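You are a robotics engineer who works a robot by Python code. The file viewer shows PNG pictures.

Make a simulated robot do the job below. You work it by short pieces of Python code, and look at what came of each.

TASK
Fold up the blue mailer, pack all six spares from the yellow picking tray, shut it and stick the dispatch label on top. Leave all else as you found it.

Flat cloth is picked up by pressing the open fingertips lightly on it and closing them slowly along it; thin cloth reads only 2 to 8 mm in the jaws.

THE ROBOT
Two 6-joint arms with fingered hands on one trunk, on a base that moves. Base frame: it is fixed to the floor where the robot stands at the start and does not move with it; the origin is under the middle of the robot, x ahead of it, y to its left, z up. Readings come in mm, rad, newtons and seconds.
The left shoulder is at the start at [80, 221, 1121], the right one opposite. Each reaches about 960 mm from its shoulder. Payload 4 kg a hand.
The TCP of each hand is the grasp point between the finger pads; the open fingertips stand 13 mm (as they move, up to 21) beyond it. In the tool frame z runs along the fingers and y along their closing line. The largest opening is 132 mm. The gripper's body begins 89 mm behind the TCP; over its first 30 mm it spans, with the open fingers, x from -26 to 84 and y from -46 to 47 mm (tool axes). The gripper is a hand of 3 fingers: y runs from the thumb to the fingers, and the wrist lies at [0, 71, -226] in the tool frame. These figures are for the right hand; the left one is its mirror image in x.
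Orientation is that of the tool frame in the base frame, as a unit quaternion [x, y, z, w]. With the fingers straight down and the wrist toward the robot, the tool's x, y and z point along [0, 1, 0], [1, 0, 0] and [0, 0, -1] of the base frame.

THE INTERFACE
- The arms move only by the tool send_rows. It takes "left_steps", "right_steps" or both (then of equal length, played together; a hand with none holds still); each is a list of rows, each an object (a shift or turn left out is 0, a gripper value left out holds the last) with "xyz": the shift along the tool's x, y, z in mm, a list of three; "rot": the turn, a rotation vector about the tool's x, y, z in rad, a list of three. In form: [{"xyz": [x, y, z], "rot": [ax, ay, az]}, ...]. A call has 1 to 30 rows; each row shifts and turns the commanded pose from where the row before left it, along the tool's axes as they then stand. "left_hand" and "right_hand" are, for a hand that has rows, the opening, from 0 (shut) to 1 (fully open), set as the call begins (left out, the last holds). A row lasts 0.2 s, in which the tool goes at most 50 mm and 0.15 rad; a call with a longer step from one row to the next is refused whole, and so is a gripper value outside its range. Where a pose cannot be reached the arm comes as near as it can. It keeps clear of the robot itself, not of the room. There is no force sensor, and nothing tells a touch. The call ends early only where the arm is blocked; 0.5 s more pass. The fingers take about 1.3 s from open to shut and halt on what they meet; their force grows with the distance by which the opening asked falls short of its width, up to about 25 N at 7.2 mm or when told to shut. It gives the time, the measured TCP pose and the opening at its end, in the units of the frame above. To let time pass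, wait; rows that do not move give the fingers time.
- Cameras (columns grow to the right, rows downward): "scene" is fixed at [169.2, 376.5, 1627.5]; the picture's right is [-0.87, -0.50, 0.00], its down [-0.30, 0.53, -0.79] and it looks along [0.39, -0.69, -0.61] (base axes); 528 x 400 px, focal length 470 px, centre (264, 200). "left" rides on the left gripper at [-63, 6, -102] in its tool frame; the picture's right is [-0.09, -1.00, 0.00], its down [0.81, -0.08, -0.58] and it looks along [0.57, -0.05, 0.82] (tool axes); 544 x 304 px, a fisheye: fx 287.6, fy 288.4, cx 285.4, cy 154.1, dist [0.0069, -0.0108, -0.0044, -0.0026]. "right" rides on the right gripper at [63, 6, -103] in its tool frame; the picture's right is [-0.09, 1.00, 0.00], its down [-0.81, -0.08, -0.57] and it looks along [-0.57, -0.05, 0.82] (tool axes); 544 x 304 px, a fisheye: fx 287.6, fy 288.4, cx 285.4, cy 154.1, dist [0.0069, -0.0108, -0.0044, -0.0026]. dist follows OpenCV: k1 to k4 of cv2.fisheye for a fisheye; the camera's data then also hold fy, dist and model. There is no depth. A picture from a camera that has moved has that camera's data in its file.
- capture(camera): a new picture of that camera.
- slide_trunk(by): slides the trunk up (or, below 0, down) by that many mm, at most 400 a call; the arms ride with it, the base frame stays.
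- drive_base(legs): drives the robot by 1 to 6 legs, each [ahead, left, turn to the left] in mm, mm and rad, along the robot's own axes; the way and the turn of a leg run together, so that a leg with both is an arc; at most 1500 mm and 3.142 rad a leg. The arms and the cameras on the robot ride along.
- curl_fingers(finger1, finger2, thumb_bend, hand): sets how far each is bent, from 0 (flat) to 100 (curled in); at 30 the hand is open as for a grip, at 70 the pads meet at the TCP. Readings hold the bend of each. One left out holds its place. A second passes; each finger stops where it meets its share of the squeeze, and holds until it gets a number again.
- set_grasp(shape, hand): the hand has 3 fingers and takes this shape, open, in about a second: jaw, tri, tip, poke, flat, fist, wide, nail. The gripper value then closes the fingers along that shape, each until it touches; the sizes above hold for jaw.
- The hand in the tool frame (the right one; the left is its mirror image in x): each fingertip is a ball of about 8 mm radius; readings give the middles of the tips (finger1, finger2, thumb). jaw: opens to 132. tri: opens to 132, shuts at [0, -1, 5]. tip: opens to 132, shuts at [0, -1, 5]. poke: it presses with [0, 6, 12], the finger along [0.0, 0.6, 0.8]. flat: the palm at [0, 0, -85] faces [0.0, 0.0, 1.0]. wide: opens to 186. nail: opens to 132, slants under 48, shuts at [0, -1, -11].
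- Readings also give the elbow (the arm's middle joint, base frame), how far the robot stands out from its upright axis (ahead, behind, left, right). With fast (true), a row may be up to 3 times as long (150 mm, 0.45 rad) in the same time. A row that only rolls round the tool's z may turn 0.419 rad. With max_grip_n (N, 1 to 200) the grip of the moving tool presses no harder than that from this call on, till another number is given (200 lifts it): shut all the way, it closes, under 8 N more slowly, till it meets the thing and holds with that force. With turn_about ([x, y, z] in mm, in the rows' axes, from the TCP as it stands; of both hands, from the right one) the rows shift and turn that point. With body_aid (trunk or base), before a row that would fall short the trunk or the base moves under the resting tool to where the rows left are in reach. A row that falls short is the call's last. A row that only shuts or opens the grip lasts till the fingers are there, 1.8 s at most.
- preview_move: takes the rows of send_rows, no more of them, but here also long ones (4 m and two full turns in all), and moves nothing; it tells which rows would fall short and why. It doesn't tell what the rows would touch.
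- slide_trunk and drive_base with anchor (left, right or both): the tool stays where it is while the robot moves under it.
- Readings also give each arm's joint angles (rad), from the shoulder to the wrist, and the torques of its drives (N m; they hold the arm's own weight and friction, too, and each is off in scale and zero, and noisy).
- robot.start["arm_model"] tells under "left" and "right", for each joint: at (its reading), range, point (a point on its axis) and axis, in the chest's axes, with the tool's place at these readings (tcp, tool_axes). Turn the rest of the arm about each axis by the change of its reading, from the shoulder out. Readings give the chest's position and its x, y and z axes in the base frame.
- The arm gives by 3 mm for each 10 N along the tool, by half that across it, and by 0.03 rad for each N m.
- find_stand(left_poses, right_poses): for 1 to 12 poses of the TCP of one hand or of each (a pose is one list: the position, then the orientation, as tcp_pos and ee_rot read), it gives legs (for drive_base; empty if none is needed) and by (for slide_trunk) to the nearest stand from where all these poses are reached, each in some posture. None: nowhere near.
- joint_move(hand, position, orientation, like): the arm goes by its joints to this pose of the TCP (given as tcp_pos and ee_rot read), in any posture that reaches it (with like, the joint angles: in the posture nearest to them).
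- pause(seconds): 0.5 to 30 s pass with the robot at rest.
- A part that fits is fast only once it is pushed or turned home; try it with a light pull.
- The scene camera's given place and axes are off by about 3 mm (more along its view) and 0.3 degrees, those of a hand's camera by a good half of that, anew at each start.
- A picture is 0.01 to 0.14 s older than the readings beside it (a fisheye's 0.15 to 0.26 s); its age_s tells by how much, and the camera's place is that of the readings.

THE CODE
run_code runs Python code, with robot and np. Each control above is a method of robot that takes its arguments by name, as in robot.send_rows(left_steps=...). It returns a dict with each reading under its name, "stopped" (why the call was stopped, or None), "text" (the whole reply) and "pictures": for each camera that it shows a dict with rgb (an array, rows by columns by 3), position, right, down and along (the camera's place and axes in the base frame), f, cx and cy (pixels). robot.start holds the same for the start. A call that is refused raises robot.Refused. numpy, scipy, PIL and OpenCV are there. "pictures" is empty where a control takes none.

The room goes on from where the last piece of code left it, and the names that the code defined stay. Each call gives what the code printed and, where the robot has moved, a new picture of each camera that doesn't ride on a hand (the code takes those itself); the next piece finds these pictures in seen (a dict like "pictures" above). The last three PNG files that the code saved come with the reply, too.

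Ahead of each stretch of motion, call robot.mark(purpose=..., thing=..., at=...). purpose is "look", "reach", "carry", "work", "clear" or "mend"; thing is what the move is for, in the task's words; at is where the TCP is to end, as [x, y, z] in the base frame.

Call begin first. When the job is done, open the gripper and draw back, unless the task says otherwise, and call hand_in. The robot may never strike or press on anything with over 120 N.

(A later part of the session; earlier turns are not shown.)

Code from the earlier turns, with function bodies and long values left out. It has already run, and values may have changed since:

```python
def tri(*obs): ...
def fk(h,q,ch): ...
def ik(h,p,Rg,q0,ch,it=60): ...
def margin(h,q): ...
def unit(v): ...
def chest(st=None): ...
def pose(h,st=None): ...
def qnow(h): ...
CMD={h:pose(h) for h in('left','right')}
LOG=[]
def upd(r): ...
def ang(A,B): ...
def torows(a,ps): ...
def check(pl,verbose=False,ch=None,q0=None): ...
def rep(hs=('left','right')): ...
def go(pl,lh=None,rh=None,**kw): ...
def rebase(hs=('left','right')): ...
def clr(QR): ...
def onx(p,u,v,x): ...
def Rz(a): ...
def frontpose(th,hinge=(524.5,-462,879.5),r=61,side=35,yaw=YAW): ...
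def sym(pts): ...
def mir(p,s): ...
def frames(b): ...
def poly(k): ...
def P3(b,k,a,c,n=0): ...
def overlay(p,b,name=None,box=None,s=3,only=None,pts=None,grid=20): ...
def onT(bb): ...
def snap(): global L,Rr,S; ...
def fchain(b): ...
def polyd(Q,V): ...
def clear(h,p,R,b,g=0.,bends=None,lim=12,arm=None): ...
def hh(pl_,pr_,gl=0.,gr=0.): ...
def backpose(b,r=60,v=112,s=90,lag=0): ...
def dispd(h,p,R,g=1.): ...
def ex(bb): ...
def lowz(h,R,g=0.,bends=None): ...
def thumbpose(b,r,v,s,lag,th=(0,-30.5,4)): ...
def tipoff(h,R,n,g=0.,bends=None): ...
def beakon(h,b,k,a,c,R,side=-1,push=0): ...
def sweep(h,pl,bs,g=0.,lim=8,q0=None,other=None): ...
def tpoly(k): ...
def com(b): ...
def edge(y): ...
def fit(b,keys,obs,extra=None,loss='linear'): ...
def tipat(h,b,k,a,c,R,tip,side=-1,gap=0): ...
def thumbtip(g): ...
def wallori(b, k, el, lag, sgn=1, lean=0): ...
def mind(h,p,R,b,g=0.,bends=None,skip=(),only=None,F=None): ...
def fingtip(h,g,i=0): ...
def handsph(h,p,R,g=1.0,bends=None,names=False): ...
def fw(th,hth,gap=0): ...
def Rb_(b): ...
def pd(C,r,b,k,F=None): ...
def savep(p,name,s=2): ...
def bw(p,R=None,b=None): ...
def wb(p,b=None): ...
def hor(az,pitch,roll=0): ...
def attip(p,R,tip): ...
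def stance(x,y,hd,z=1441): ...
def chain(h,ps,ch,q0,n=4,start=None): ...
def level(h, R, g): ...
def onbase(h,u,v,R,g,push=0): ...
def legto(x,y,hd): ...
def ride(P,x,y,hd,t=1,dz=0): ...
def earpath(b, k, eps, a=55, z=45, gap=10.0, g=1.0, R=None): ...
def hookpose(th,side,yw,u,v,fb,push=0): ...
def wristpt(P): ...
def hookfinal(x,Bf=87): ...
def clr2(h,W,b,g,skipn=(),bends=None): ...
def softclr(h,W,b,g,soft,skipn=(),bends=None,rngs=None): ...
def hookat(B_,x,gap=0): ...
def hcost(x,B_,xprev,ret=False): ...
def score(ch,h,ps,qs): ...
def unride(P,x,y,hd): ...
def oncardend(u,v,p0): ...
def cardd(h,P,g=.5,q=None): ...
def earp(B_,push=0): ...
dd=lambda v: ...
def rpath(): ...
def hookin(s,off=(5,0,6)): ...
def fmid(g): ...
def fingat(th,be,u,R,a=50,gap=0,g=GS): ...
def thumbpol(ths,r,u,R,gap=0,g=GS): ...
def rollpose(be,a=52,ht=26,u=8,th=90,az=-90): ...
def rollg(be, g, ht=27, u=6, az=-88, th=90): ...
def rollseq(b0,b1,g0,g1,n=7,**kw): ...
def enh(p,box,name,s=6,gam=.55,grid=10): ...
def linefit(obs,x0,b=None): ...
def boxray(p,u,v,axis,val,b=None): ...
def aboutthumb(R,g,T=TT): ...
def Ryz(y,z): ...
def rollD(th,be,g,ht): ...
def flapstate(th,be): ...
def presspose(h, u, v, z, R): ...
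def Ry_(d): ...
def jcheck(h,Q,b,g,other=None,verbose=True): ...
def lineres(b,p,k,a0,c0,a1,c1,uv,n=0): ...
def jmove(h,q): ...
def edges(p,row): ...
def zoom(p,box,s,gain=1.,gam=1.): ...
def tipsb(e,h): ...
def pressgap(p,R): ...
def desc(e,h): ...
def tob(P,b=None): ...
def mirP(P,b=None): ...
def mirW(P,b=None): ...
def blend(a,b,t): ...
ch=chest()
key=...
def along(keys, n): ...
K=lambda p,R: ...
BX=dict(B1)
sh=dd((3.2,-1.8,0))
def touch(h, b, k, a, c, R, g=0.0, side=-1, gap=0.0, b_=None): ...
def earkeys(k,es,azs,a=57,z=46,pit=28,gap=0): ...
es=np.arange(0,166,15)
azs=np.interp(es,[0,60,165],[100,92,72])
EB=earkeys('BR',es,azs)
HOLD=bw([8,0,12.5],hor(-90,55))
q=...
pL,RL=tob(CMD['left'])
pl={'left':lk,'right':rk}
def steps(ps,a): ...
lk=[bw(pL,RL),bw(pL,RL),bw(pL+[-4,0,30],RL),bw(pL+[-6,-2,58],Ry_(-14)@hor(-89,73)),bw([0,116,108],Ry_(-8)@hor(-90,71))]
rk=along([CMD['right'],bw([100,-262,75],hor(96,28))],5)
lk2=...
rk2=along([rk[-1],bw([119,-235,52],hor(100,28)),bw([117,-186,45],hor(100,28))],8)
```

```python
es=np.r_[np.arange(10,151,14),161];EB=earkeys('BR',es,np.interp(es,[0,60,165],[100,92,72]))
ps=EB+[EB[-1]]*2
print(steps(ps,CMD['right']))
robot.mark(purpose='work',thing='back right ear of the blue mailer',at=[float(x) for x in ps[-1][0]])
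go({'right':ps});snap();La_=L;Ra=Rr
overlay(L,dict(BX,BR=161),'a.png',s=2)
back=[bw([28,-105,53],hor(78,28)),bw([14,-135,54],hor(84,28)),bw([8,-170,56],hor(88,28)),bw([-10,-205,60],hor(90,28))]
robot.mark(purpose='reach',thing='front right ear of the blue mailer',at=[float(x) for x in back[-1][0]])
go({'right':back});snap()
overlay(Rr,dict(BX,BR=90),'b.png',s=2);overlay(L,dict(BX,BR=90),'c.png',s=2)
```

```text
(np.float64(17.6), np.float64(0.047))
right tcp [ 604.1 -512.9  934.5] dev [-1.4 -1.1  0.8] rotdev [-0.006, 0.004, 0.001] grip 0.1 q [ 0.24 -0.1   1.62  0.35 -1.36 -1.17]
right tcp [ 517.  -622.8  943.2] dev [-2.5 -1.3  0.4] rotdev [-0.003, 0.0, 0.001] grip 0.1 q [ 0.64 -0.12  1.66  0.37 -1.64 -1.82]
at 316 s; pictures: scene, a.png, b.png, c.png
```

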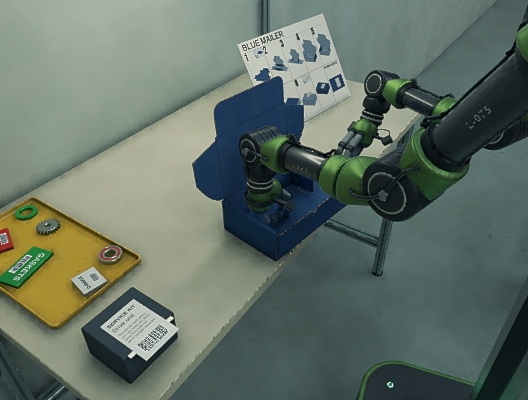

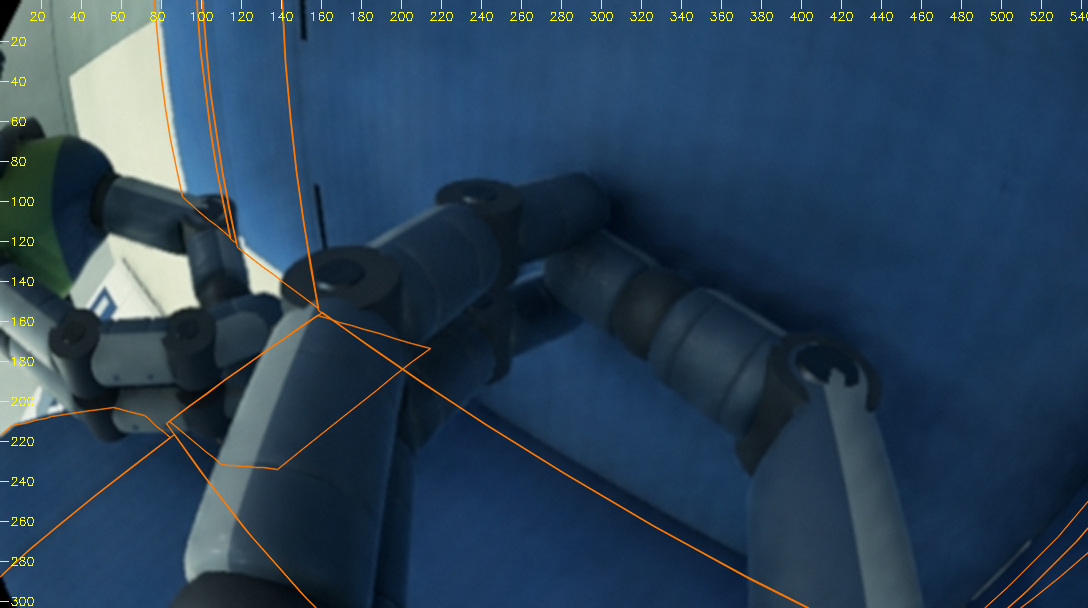

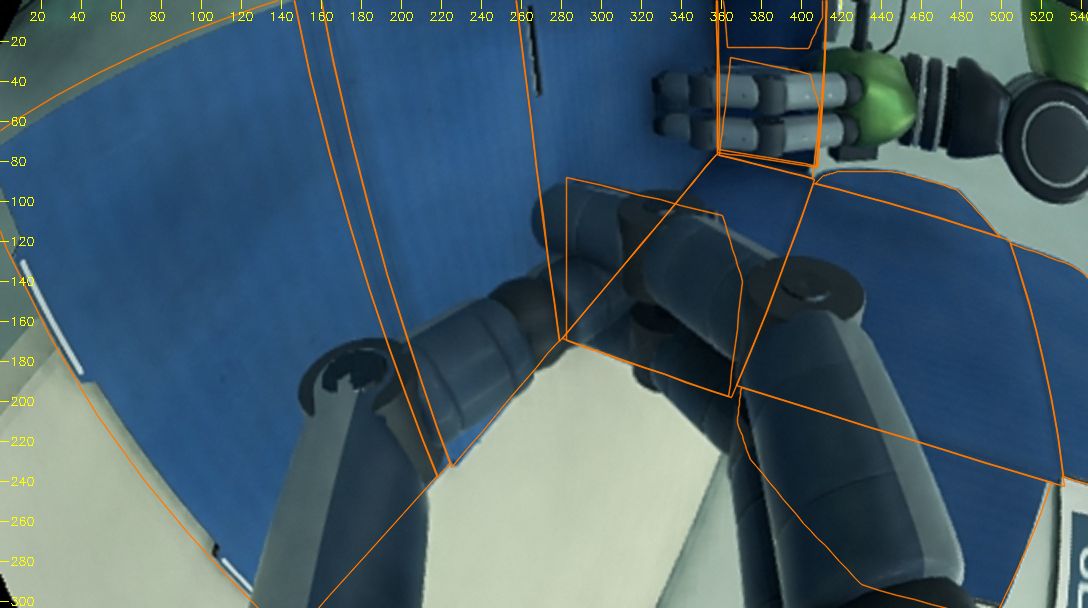

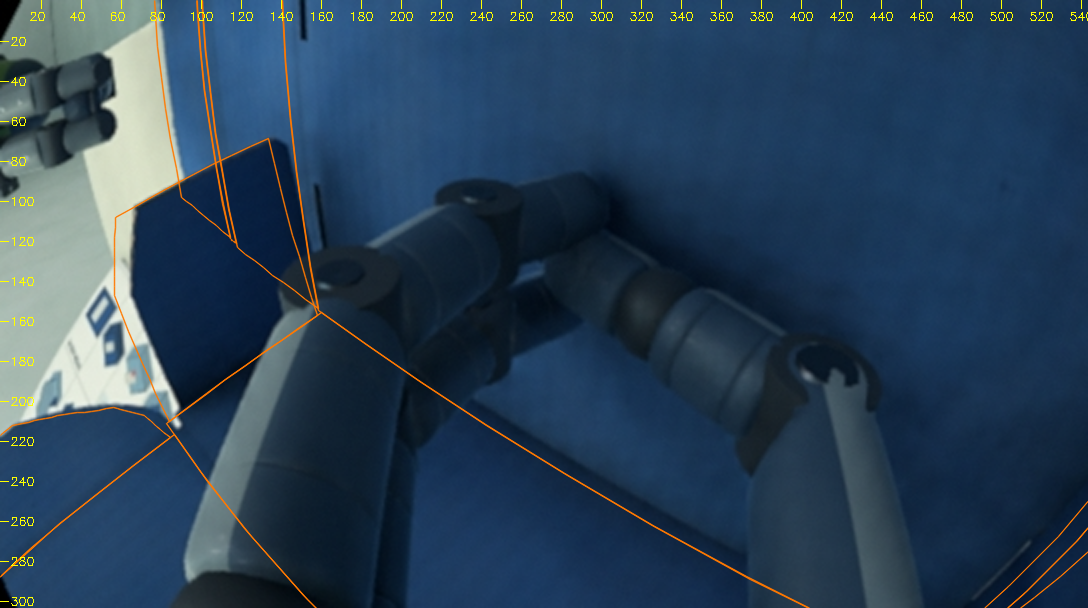

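```python
enh(Rr,(250,50,420,210),'a.png',s=6,gam=.7)
enh(L,(50,0,200,220),'b.png',s=5,gam=.7)
enh(L,(460,240,544,304),'c.png',s=10,gam=.9)
```

```text
at 316 s; pictures: a.png, b.png, c.png
```

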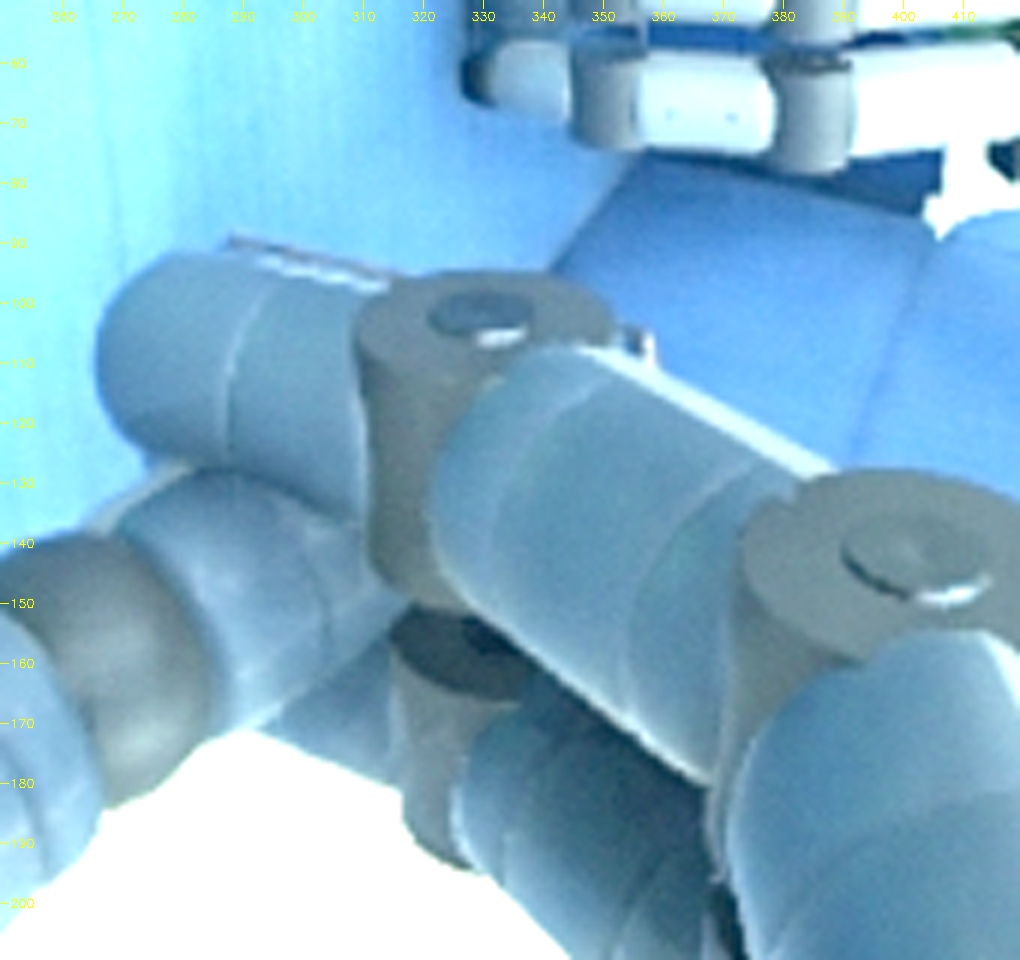

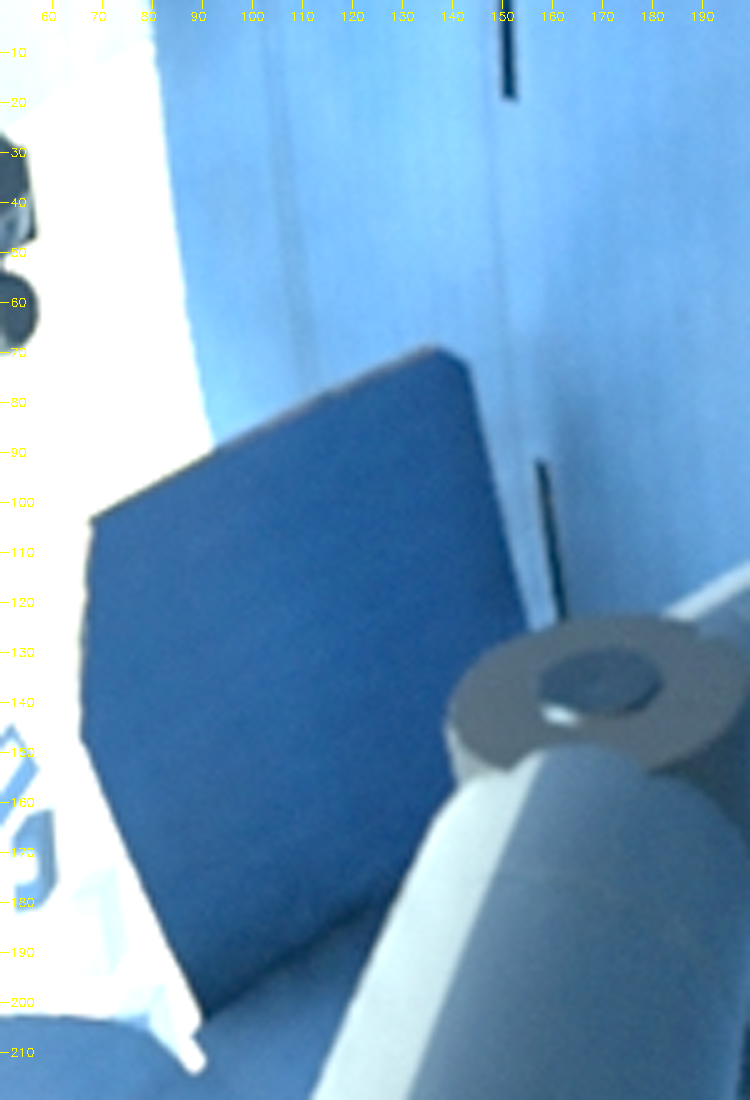

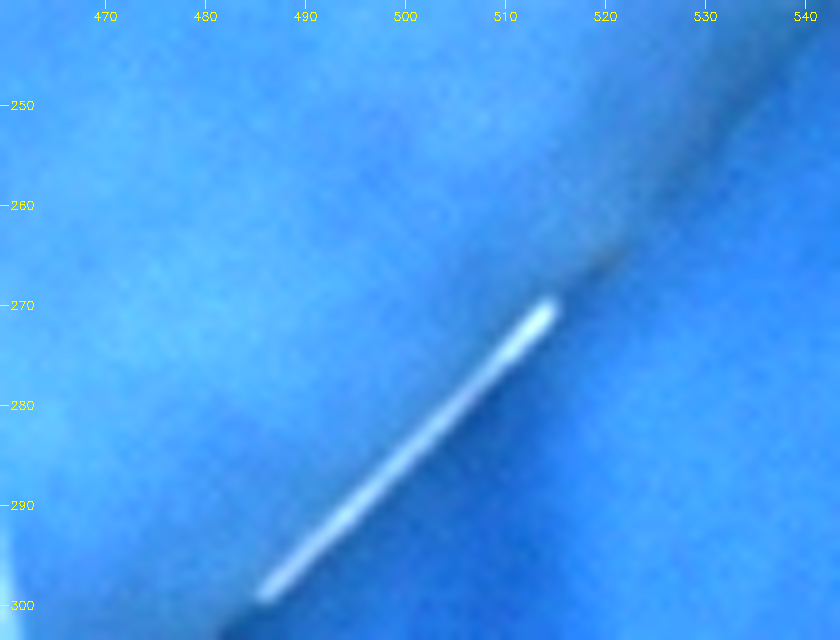

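```python
from scipy.ndimage import map_coordinates
def prof(p,a,b,w=7):
    a=np.array(a,float);b=np.array(b,float);d=unit(b-a);n=np.array([-d[1],d[0]]);s=np.arange(-w,w+.1,.5);lin=(p['rgb']/255.)**2.2
    P=np.array([[a+(b-a)*t+n*x for t in np.linspace(0,1,25)] for x in s]);return s,np.stack([map_coordinates(lin[:,:,c],[P[...,1],P[...,0]],order=1).mean(1) for c in range(3)],1),n
np.set_printoptions(linewidth=200,suppress=True)
s,v,n=prof(Rr,(14,136),(37,181));print((v[:,0]*1000).round());print((v[:,2]*1000).round())
for x in(-7,-4,-2,0,2,4):print(x,boxray(Rr,25.5+n[0]*x,158.5+n[1]*x,2,1.2))
s,v,n=prof(L,(490,295),(510,274.5));print((v[:,0]*1000).round(1));print((v[:,2]*1000).round())
for x in(-4,-2,0,2,4):print(x,boxray(L,500+n[0]*x,284.7+n[1]*x,1,119.))
print(wb(L['position']))
print(wb(tri((L,67.5,103.5),(Rr,357.5,104.5))[0]) if isinstance(tri((L,67.5,103.5),(Rr,357.5,104.5)),tuple) else wb(tri((L,67.5,103.5),(Rr,357.5,104.5))))
print(tri((L,137,69),(Rr,287.5,89.5)))
print('L crease',boxray(L,148.5,45,2,1.2),'slot',boxray(L,157.7,92,2,1.2),boxray(L,151.2,19.5,2,1.2),'R slot',boxray(Rr,268.5,47.5,2,1.2))
```

```text
[ 22.  21.  21.  21.  21.  22.  22.  22.  22.  23.  35.  83. 179. 296. 402. 440. 420. 347. 224. 104.  58.  72. 100. 131. 148. 151. 151. 152. 153.]
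[201. 200. 200. 200. 199. 198. 195. 190. 182. 170. 168. 214. 323. 447. 546. 575. 555. 484. 346. 198. 134. 143. 165. 187. 193. 185. 179. 178. 178.]
-7 [ -40.7 -286.4    1.2]
-4 [ -40.9 -287.6    1.2]
-2 [ -41.  -288.5    1.2]
0 [ -41.2 -289.3    1.2]
2 [ -41.3 -290.1    1.2]
4 [ -41.5 -290.9    1.2]
[1.7 1.7 1.7 1.7 1.7 1.7 1.6 1.6 1.6 1.5 1.6 2.2 3.8 6.6 9.4 9.1 6.2 2.9 1.  0.4 0.2 0.2 0.2 0.3 0.3 0.3 0.3 0.3 0.3]
[38. 38. 37. 36. 36. 35. 34. 33. 32. 30. 29. 29. 33. 39. 44. 42. 35. 26. 20. 18. 18. 19. 21. 22. 22. 23. 23. 24. 25.]
-4 [ 44.6 119.   -8.1]
-2 [ 43. 119.  -6.]
0 [ 41.4 119.   -3.9]
2 [ 39.9 119.   -1.9]
4 [ 38.4 119.    0.1]
[-55.45  55.88  95.7 ]
[   9.69 -120.32   64.87]
(array([ 552.74, -542.02,  894.17]), [1.9, 1.9])
L crease [ -11.3 -116.9    1.2] slot [  21.3 -110.5    1.2] [ -29.1 -111.1    1.2] R slot [ -26.1 -122.1    1.2]
at 316 s; pictures: none, as the robot has not moved
```

```python
BX.update(BR=90.)
es=np.r_[-8,np.arange(8,151,14),161];EF=earkeys('FR',es,np.interp(es,[-8,60,165],[76,88,108]))
p0,R0b=tob(EF[0])
app=along([CMD['right'],bw([-50,-238,58],hor(85,28)),bw([-112,-240,50],hor(78,28)),bw(p0+[-10,-22,0],R0b),bw(p0+[-6,0,0],R0b)],7)
q=qnow('right')
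for e,P in zip([-8]*7+list(es),app+EF):
    q,_=ik('right',*P,q,ch);print(e,wb(P[0]).round(),'m%.2f'%margin('right',q),clear('right',*P,dict(BX,FR=e),0.,lim=15,arm=q),hh(pose('left'),P))
overlay(S,BX,'a.png',box=(280,130,400,230),s=8)
```

```text
-8 [ -30. -221.   59.] m0.37 [] (197, 'f1m', 'f2tip')
-8 [ -49. -237.   58.] m0.36 [] (215, 'f1m', 'f2tip')
-8 [ -74. -239.   55.] m0.38 [] (222, 'f1m', 'f2tip')
-8 [-100. -240.   52.] m0.40 [] (230, 'f1m', 'f2tip')
-8 [-117. -228.   48.] m0.45 [] (227, 'f1m', 'f2tip')
-8 [-127. -205.   45.] m0.51 ['FR:f2d 8o'] (210, 'f1m', 'f2tip')
-8 [-124. -180.   45.] m0.57 ['FR:f2m 6o'] (187, 'f1m', 'f2tip')
-8 [-118. -180.   45.] m0.57 ['FR:f2m -0o'] (184, 'f1m', 'f2tip')
8 [-100. -186.   46.] m0.52 ['FR:f2m -0o'] (181, 'f1m', 'f2tip')
22 [ -83. -187.   48.] m0.49 ['FR:f2tip -0o'] (175, 'f1m', 'f2tip')
36 [ -68. -184.   49.] m0.47 ['FR:f2tip -0o'] (166, 'f1m', 'f2tip')
50 [ -53. -176.   50.] m0.46 ['FR:f2tip -0o'] (155, 'f1m', 'f2tip')
64 [ -41. -165.   51.] m0.45 ['FR:f2tip -0o'] (141, 'f1m', 'f2tip')
78 [ -33. -151.   51.] m0.45 ['FR:f2tip -0o'] (126, 'f1m', 'f2tip')
92 [ -29. -135.   52.] m0.45 ['FR:f2tip -0o'] (109, 'f1m', 'f2tip')
106 [ -28. -122.   52.] m0.44 ['FR:f1tip -0o'] (96, 'f1m', 'f2tip')
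120 [ -30. -110.   52.] m0.44 ['FR:f1tip -0o'] (84, 'f1m', 'f2tip')
134 [-34. -98.  51.] m0.44 ['FR:f1tip -0o'] (72, 'f1m', 'f2tip')
148 [-41. -88.  51.] m0.44 ['FR:f1tip -0o'] (63, 'f1m', 'f2tip')
161 [-49. -79.  50.] m0.43 ['FR:f1tip -0o'] (58, 'f1m', 'f2tip')
at 316 s; pictures: a.png
```

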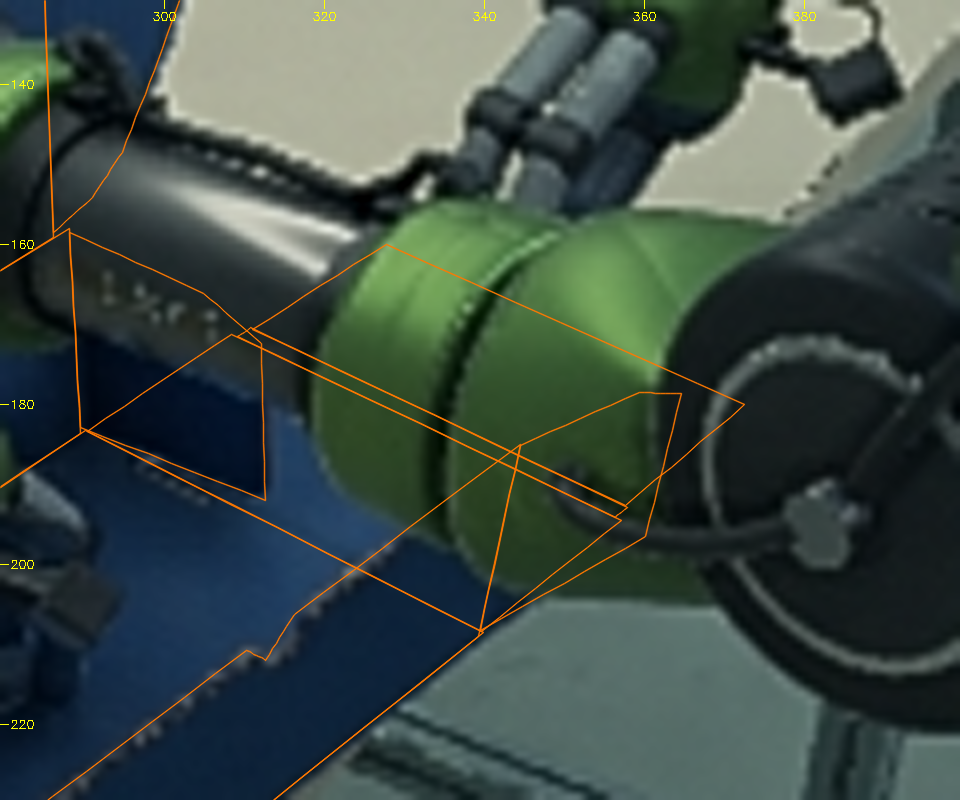

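```python
ps=app+EF[1:]+[EF[-1]]*2
print(steps(ps,CMD['right']))
robot.mark(purpose='work',thing='front right ear of the blue mailer',at=[float(x) for x in ps[-1][0]])
go({'right':ps});snap()
overlay(L,dict(BX,FR=161),'a.png',s=2)
back=[bw([-30,-105,53],hor(102,28)),bw([-24,-140,55],hor(96,27)),bw([-20,-180,62],hor(90,25)),bw([-25,-222,72],hor(86,22))]
robot.mark(purpose='reach',thing='right side flap of the blue mailer',at=[float(x) for x in back[-1][0]])
go({'right':back});snap();BX.update(FR=90.)
overlay(Rr,BX,'b.png',s=2);overlay(L,BX,'c.png',s=2)
```

```text
(np.float64(25.5), np.float64(0.05))
right tcp [ 417.9 -631.6  936.5] dev [ -90.8 -141.5    3.6] rotdev [-0.006, -0.002, -0.502] grip 0.1 q [ 0.9  -0.41  1.88  0.36 -1.59 -1.9 ]
right tcp [ 340.4 -752.1  958.9] dev [-160.8 -117.2    4.1] rotdev [-0.006, 0.003, -0.506] grip 0.1 q [ 1.63 -0.34  1.84  0.38 -1.8  -2.21]
at 325 s; pictures: scene, a.png, b.png, c.png
```

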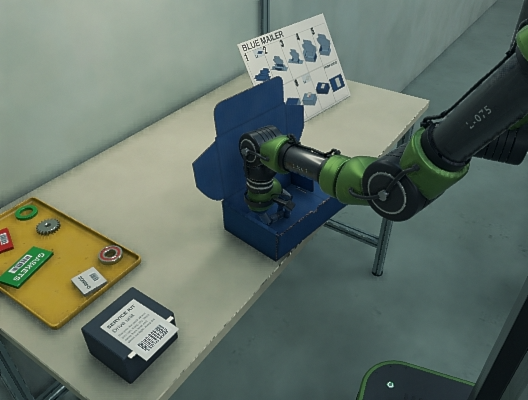

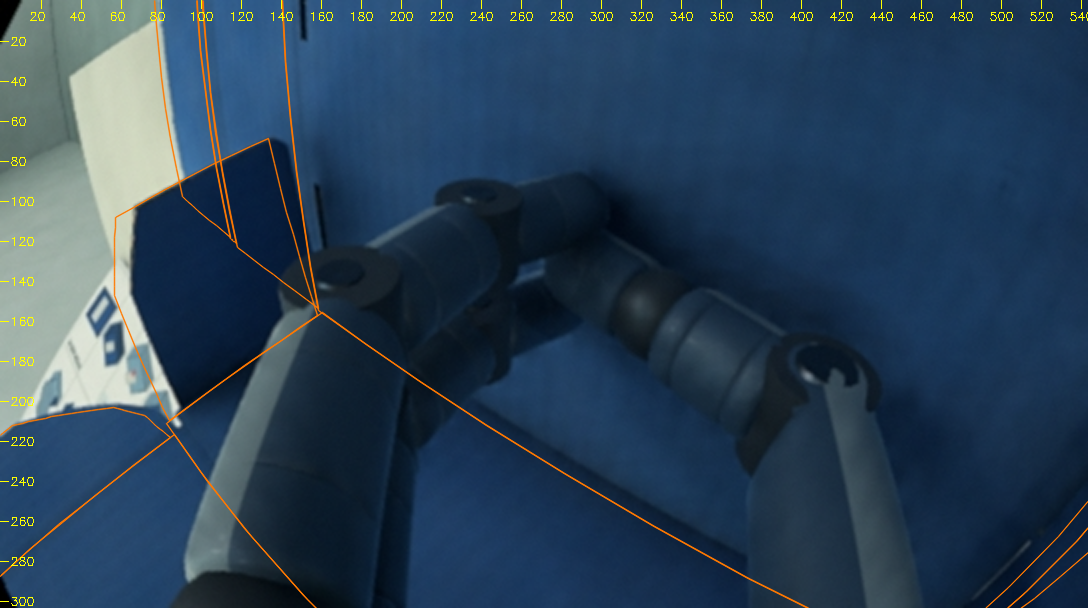

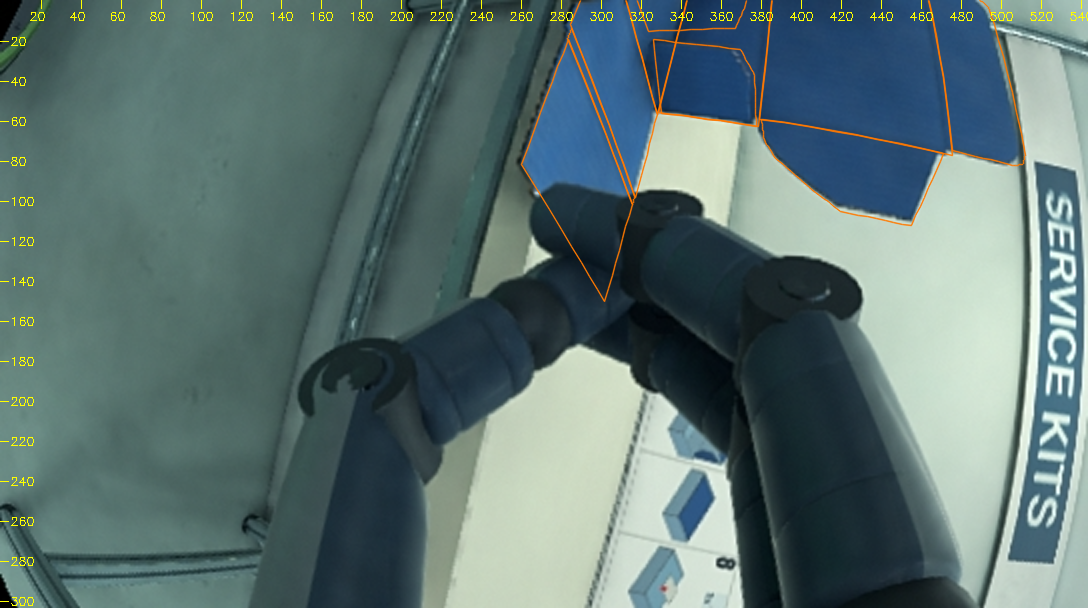

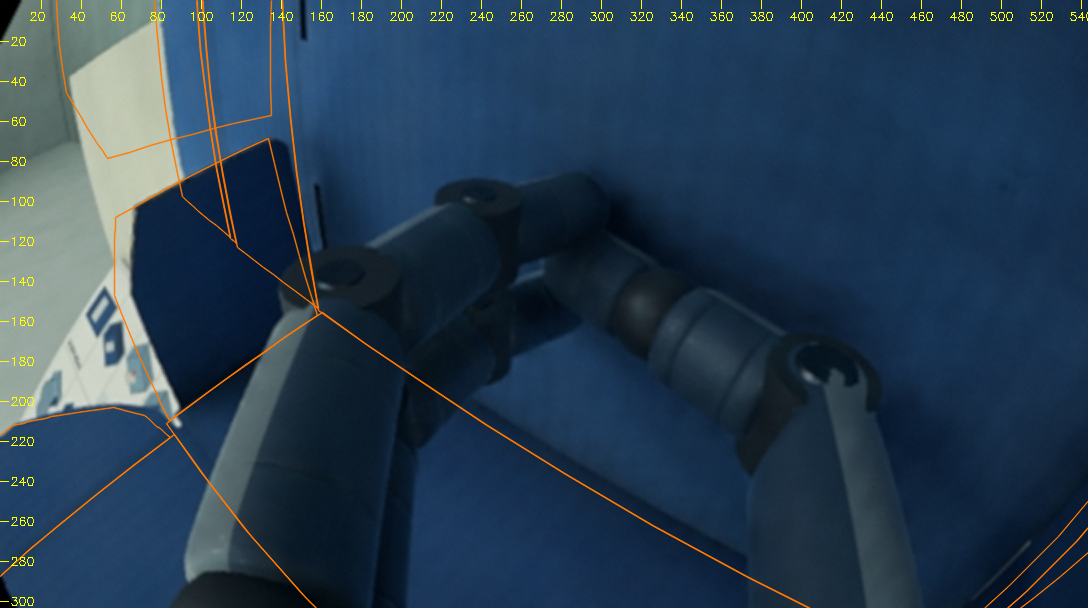

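```python
for e in LOG[-3:]:
    print({k:v for k,v in e.items() if not k.startswith(('left_','right_'))});print(e['right_joint angles'],e['right_elbow'],e['left_elbow'])
rebase(['right']);print(tob(CMD['right']))
print(robot.start['arm_model']['right']['range'])
```

```text
{'stopped': None, 'time': 313.4, "right joints allow a turn about the tool's z of": [0.524, -1.047], 'trunk travel left (down, up)': [-789.0, 51.0], 'robot x, y, heading': [68.0, -426.2, 0.162], 'stands out': [590.0, 290.0, 317.0, 485.0], 'chest position': [69.8, -427.1, 1536.3], 'chest axes': [[0.9866, 0.1631, -0.0008], [-0.1631, 0.9866, 0.0004], [0.0008, -0.0002, 1.0]]}
[0.637, -0.117, 0.0, 1.663, 0.368, -1.641, -1.819] [174.1, -628.5, 1158.8] [278.9, -252.1, 1204.2]
{'stopped': None, 'time': 318.3, 'right hand out of reach, approached as far as the arm can': "row 5 (row 5: the arm would meet the robot's body; short by 10.0 mm and 0.017 rad)", "right joints allow a turn about the tool's z of": [0.524, 0.0], 'trunk travel left (down, up)': [-789.0, 51.0], 'robot x, y, heading': [68.0, -426.3, 0.162], 'stands out': [590.0, 290.0, 317.0, 460.0], 'chest position': [69.4, -427.1, 1536.3], 'chest axes': [[0.9866, 0.163, -0.0005], [-0.163, 0.9866, 0.0003], [0.0006, -0.0002, 1.0]]}
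[0.899, -0.405, 0.0, 1.88, 0.361, -1.592, -1.901] [98.1, -556.6, 1175.9] [278.9, -252.1, 1204.2]
{'stopped': None, 'time': 322.4, "right joints allow a turn about the tool's z of": [0.349, -0.698], 'trunk travel left (down, up)': [-789.0, 51.0], 'robot x, y, heading': [68.0, -426.3, 0.162], 'stands out': [590.0, 290.0, 317.0, 522.0], 'chest position': [68.2, -427.3, 1536.9], 'chest axes': [[0.9866, 0.1631, -0.0004], [-0.1631, 0.9866, 0.0003], [0.0005, -0.0002, 1.0]]}
[1.627, -0.339, 0.0, 1.843, 0.384, -1.801, -2.21] [173.0, -544.7, 1171.6] [278.9, -252.1, 1204.2]
(array([-156.6 , -371.24,   76.1 ]), array([[-0.84,  0.21,  0.5 ],
       [ 0.54,  0.32,  0.78],
       [-0.  ,  0.92, -0.38]]))
[[-1.8675, 1.8675], [-1.15192, 2.16421], [0.0, 0.0], [0.03491, 2.56563], [-2.86234, 2.86234], [-2.00713, 2.00713], [-3.00197, 3.00197]]
at 325 s; pictures: none, as the robot has not moved
```

```python
class Short(Exception): pass
def go(pl,lh=None,rh=None,**kw):
    n=len(next(iter(pl.values())));k=int(np.ceil(n/30));sz=int(np.ceil(n/k))
    for i in range(0,n,sz):
        a={h+'_steps':torows(CMD[h],ps[i:i+sz]) for h,ps in pl.items()}
        if i==0:
            if lh is not None:a['left_hand']=lh
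            if rh is not None:a['right_hand']=rh
        r=upd(robot.send_rows(**a,**kw))
        for h,ps in pl.items():CMD[h]=ps[i:i+sz][-1]
        odd={k_:v for k_,v in r.items() if k_ not in KNOWN and not k_.startswith(('left_','right_')) and 'joints allow' not in k_}
        if odd: print('NOTE',odd)
        if r.get('stopped') or any('reach' in k_ for k_ in odd):
            rep(pl.keys());raise Short(str(r.get('stopped'))+str(odd))
    rep(pl.keys());return r
KNOWN={'stopped','text','time','trunk travel left (down, up)','robot x, y, heading','stands out','chest position','chest axes','pictures','taken'}
def elb(h,q,ch):
    e=fk(h,q,ch)[2][2];return ((e-ch[0])@ch[1])
print(elb('right',np.delete(LOG[-2]['right_joint angles'],2),chest()),elb('right',qnow('right'),chest()),elb('left',qnow('left'),chest()))
RK=[app[4],app[6],EF[3],EF[6],EF[-1],back[-1]]+[bw(*k_) for k_ in key[10:]]
LK=[CMD['left'],bw([54,-130,95],hor(-70,25))]
def stat(x,y,hd,z=1536):
    c=stance(x,y,hd,z);o=[]
    for h,Ks in(('right',RK),('left',LK)):
        q=qnow(h);q[0]=min(q[0],.8);m=9;ee=999;er=0
        for P in Ks:
            q,e=ik(h,*P,q,c);m=min(m,margin(h,q));E=elb(h,q,c);ee=min(ee,np.hypot(E[0],E[1]));er=max(er,e)
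        o+=[round(m,2),round(ee),round(er)]
    return o
for s_ in[(68,-426,9.3),(45,-395,-11.7),(0,-437,9.3),(20,-400,0),(0,-420,0),(20,-440,-5),(20,-380,-5),(0,-400,-5),(40,-420,-8),(-20,-420,-5)]: print(s_,stat(*s_),stat(*s_,1500))
```

```text
[   7.24 -132.52 -359.42] [  82.41 -132.12 -365.83] [ 235.47  138.95 -331.28]
(68, -426, 9.3) [np.float64(0.07), 127, 0, np.float64(0.6), 257, 0] [np.float64(0.0), 122, 8, np.float64(0.47), 255, 0]
(45, -395, -11.7) [np.float64(0.19), 214, 0, np.float64(0.51), 270, 0] [np.float64(0.1), 212, 0, np.float64(0.4), 269, 0]
(0, -437, 9.3) [np.float64(0.13), 175, 0, np.float64(0.41), 309, 0] [np.float64(0.04), 171, 0, np.float64(0.63), 301, 0]
(20, -400, 0) [np.float64(0.17), 193, 0, np.float64(0.63), 288, 0] [np.float64(0.07), 191, 0, np.float64(0.5), 285, 0]
(0, -420, 0) [np.float64(0.18), 204, 0, np.float64(0.67), 304, 0] [np.float64(0.09), 202, 0, np.float64(0.53), 299, 0]
(20, -440, -5) [np.float64(0.17), 206, 0, np.float64(0.57), 288, 0] [np.float64(0.07), 205, 0, np.float64(0.45), 285, 0]
(20, -380, -5) [np.float64(0.2), 207, 0, np.float64(0.6), 288, 0] [np.float64(0.11), 205, 0, np.float64(0.47), 285, 0]
(0, -400, -5) [np.float64(0.23), 215, 0, np.float64(0.63), 302, 0] [np.float64(0.13), 213, 0, np.float64(0.5), 298, 0]
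(40, -420, -8) [np.float64(0.16), 205, 0, np.float64(0.53), 274, 0] [np.float64(0.07), 204, 0, np.float64(0.42), 272, 0]
(-20, -420, -5) [np.float64(0.26), 223, 0, np.float64(0.67), 318, 0] [np.float64(0.15), 221, 0, np.float64(0.53), 313, 0]
at 325 s; pictures: none, as the robot has not moved
```

```python
robot.mark(purpose='mend',thing='stand at the blue mailer, for elbow room',at=[float(x) for x in CMD['right'][0]])
r=upd(robot.drive_base(legs=[legto(10,-415,-4)],anchor='both'));print([l for l in r['text'].split('\n') if not l.startswith(('left_','right_'))]);rep()
snap();BX.update(FR=-8.)
overlay(Rr,BX,'b.png',s=2);overlay(L,BX,'c.png',s=2)
```

```text
['time: 329.2', 'trunk travel left (down, up): [-789.0, 51.0]', 'robot x, y, heading: [9.0, -411.8, -0.062]', 'stands out: [630.0, 290.0, 306.0, 522.0]', 'chest position: [12.7, -410.1, 1536.9]', 'chest axes: [[0.998, -0.0639, -0.0004], [0.0639, 0.998, 0.0011], [0.0004, -0.0012, 1.0]]']
left tcp [ 581.8 -424.9  892.5] dev [0.4 0.4 4.7] rotdev [-0.011, 0.002, -0.001] grip 0.0 q [-0.25  0.41  1.01 -0.08 -1.43 -1.46]
right tcp [ 343.  -752.1  957.3] dev [ 2.6  0.  -1.6] rotdev [0.003, -0.002, 0.002] grip 0.1 q [ 1.01 -0.26  1.78  0.47 -1.66 -1.84]
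at 332 s; pictures: scene, b.png, c.png
```

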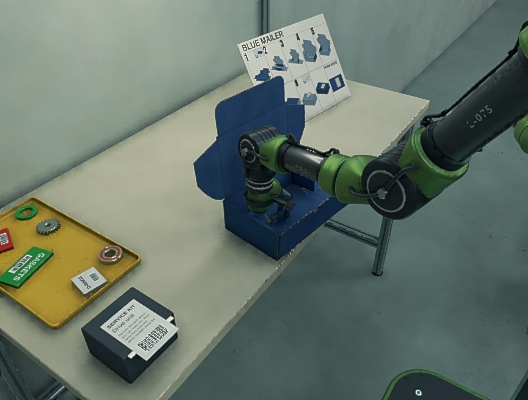

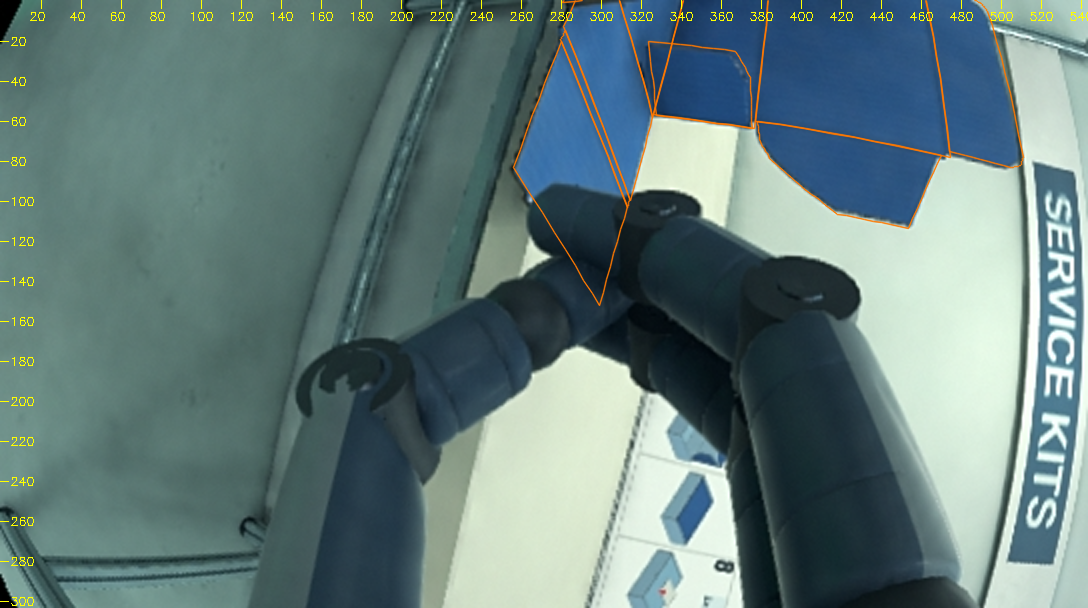

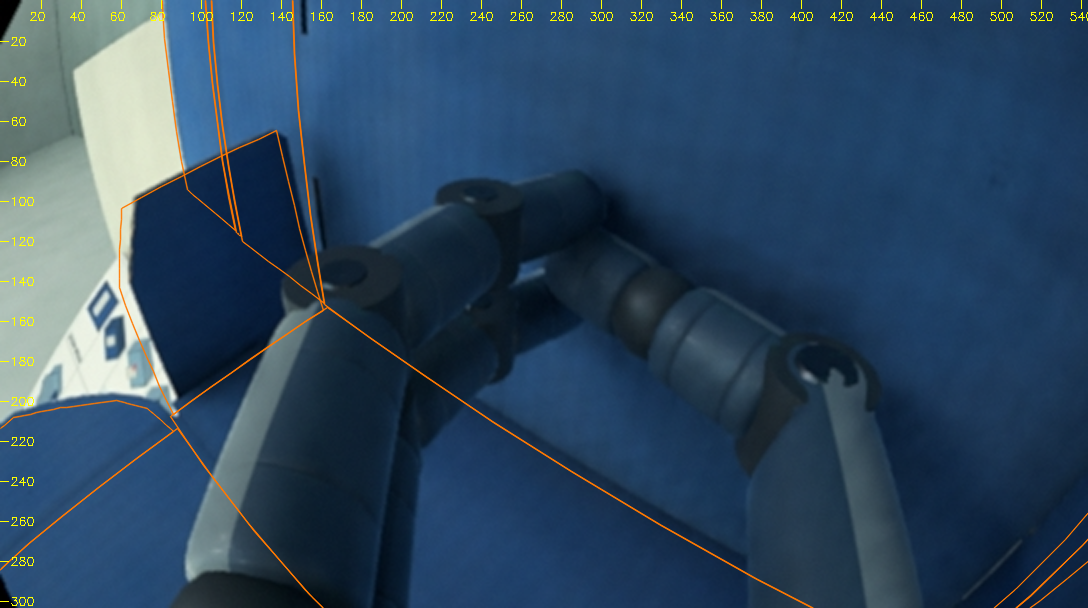

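```python
rebase(['right'])
app=along([CMD['right'],bw(p0+[-18,-50,4],R0b),bw(p0+[-7,0,0],R0b)],6)
print([clear('right',*P,BX,0.,lim=12) for P in app],steps(app,CMD['right']))
ps=app+EF[1:]+[EF[-1]]*2
pv=robot.preview_move(right_steps=torows(CMD['right'],ps));print(pv['text'][:400])
```

```text
[[], [], [], [], [], ['FR:f2m 7o']] (np.float64(32.6), np.float64(0.078))
every row is in reach
right fingertips at the last pose, as now bent (base frame): [[495.0, -488.0, 931.0], [519.0, -485.0, 932.0], [507.0, -488.0, 938.0]]
at 334 s; pictures: scene
```

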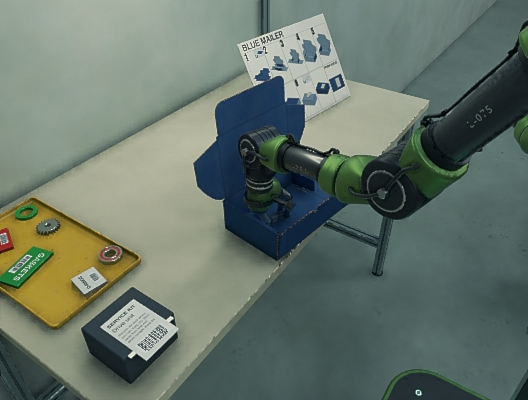

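```python
robot.mark(purpose='work',thing='front right ear of the blue mailer',at=[float(x) for x in ps[-1][0]])
go({'right':ps});snap()
overlay(L,dict(BX,FR=161),'a.png',s=2)
robot.mark(purpose='reach',thing='right side flap of the blue mailer',at=[float(x) for x in back[-1][0]])
go({'right':back});snap();BX.update(FR=90.)
overlay(Rr,BX,'b.png',s=2);overlay(L,BX,'c.png',s=2)
```

```text
right tcp [ 507.6 -489.   933.4] dev [-1.1  1.1  0.5] rotdev [-0.002, 0.004, -0.003] grip 0.1 q [-0.02  0.18  1.29  0.38 -1.53 -1.72]
right tcp [ 498.9 -637.6  956.6] dev [-2.3 -2.7  1.8] rotdev [0.003, -0.003, -0.002] grip 0.1 q [ 0.39  0.08  1.43  0.48 -1.59 -1.75]
at 346 s; pictures: scene, a.png, b.png, c.png
```

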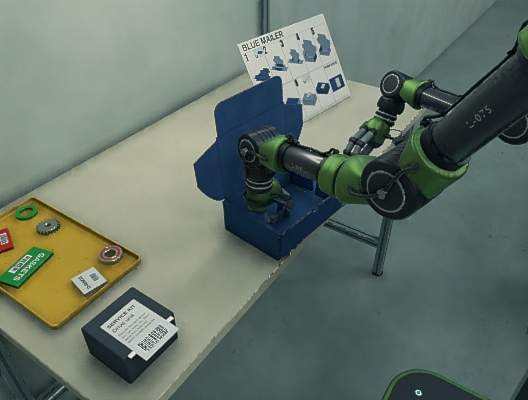

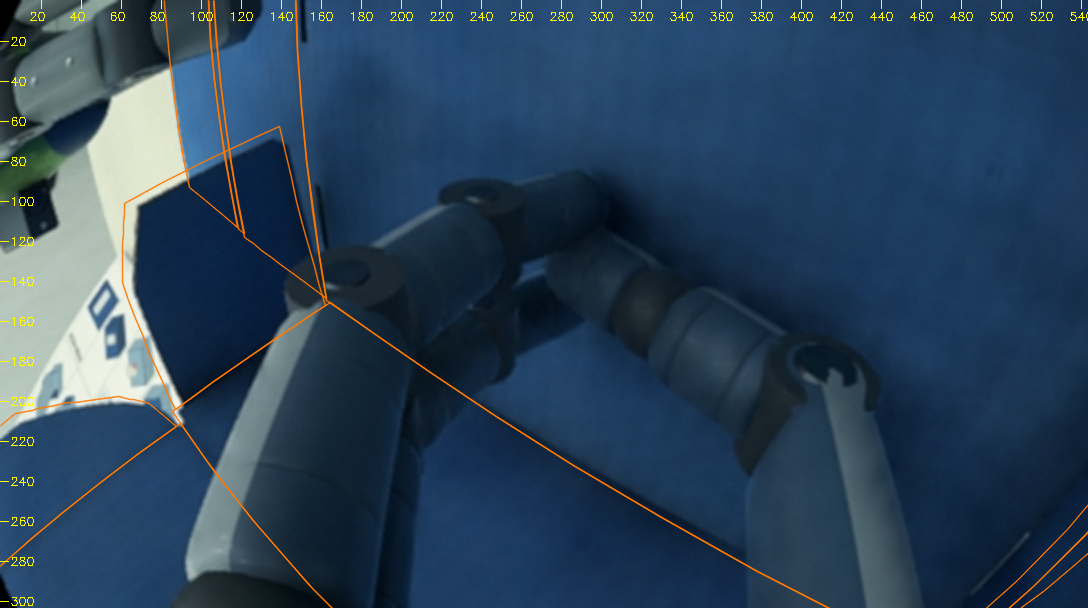

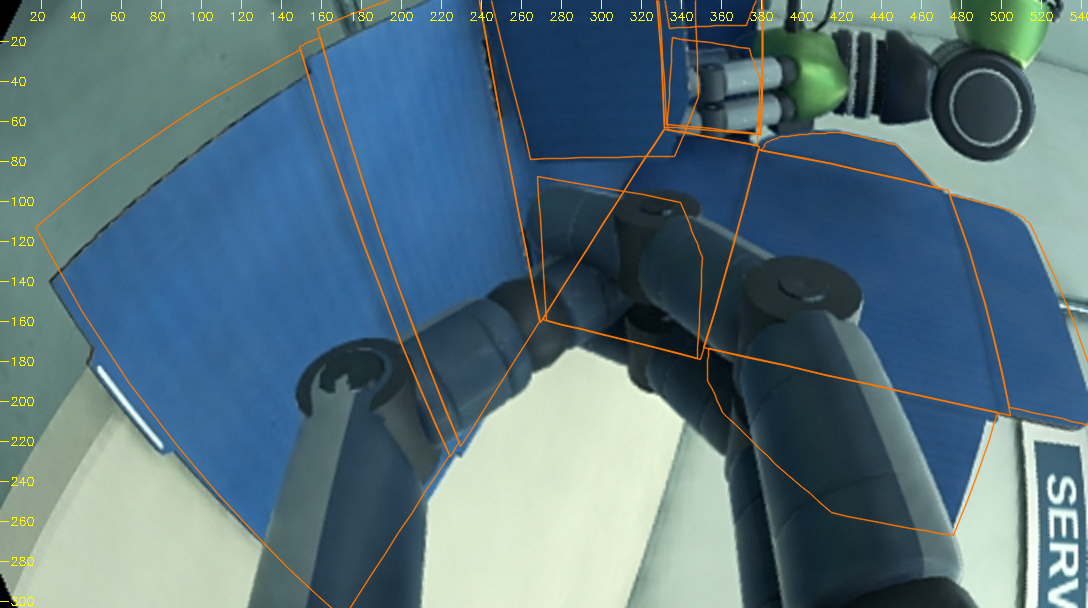

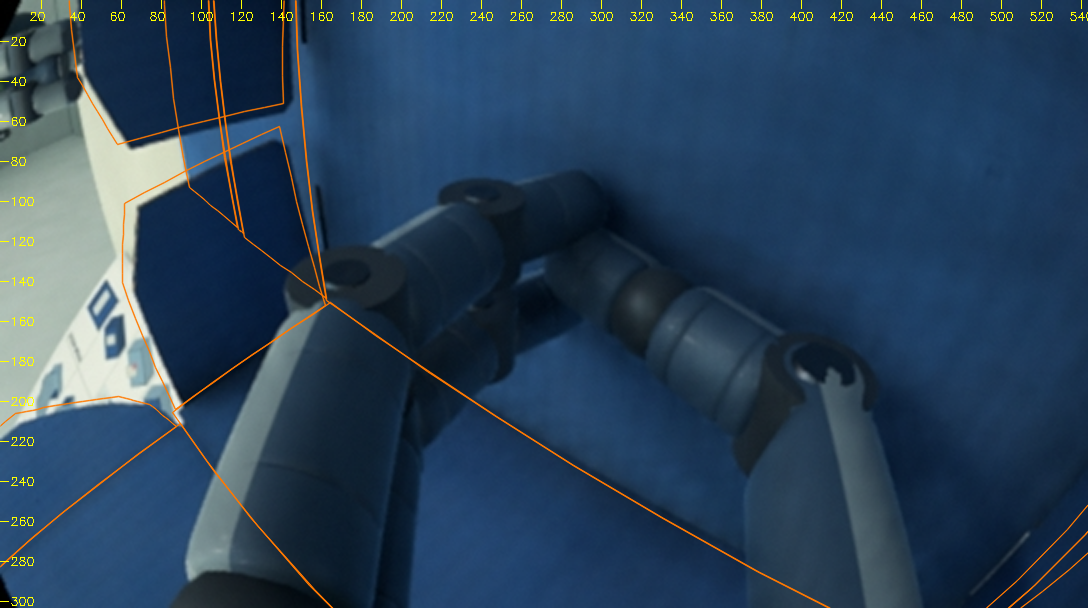

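```python
enh(Rr,(10,0,210,240),'a.png',s=4,gam=.9)
enh(Rr,(200,0,400,240),'b.png',s=5,gam=.7)
enh(L,(20,0,180,220),'c.png',s=5,gam=.7)
```

```text
at 346 s; pictures: a.png, b.png, c.png
```

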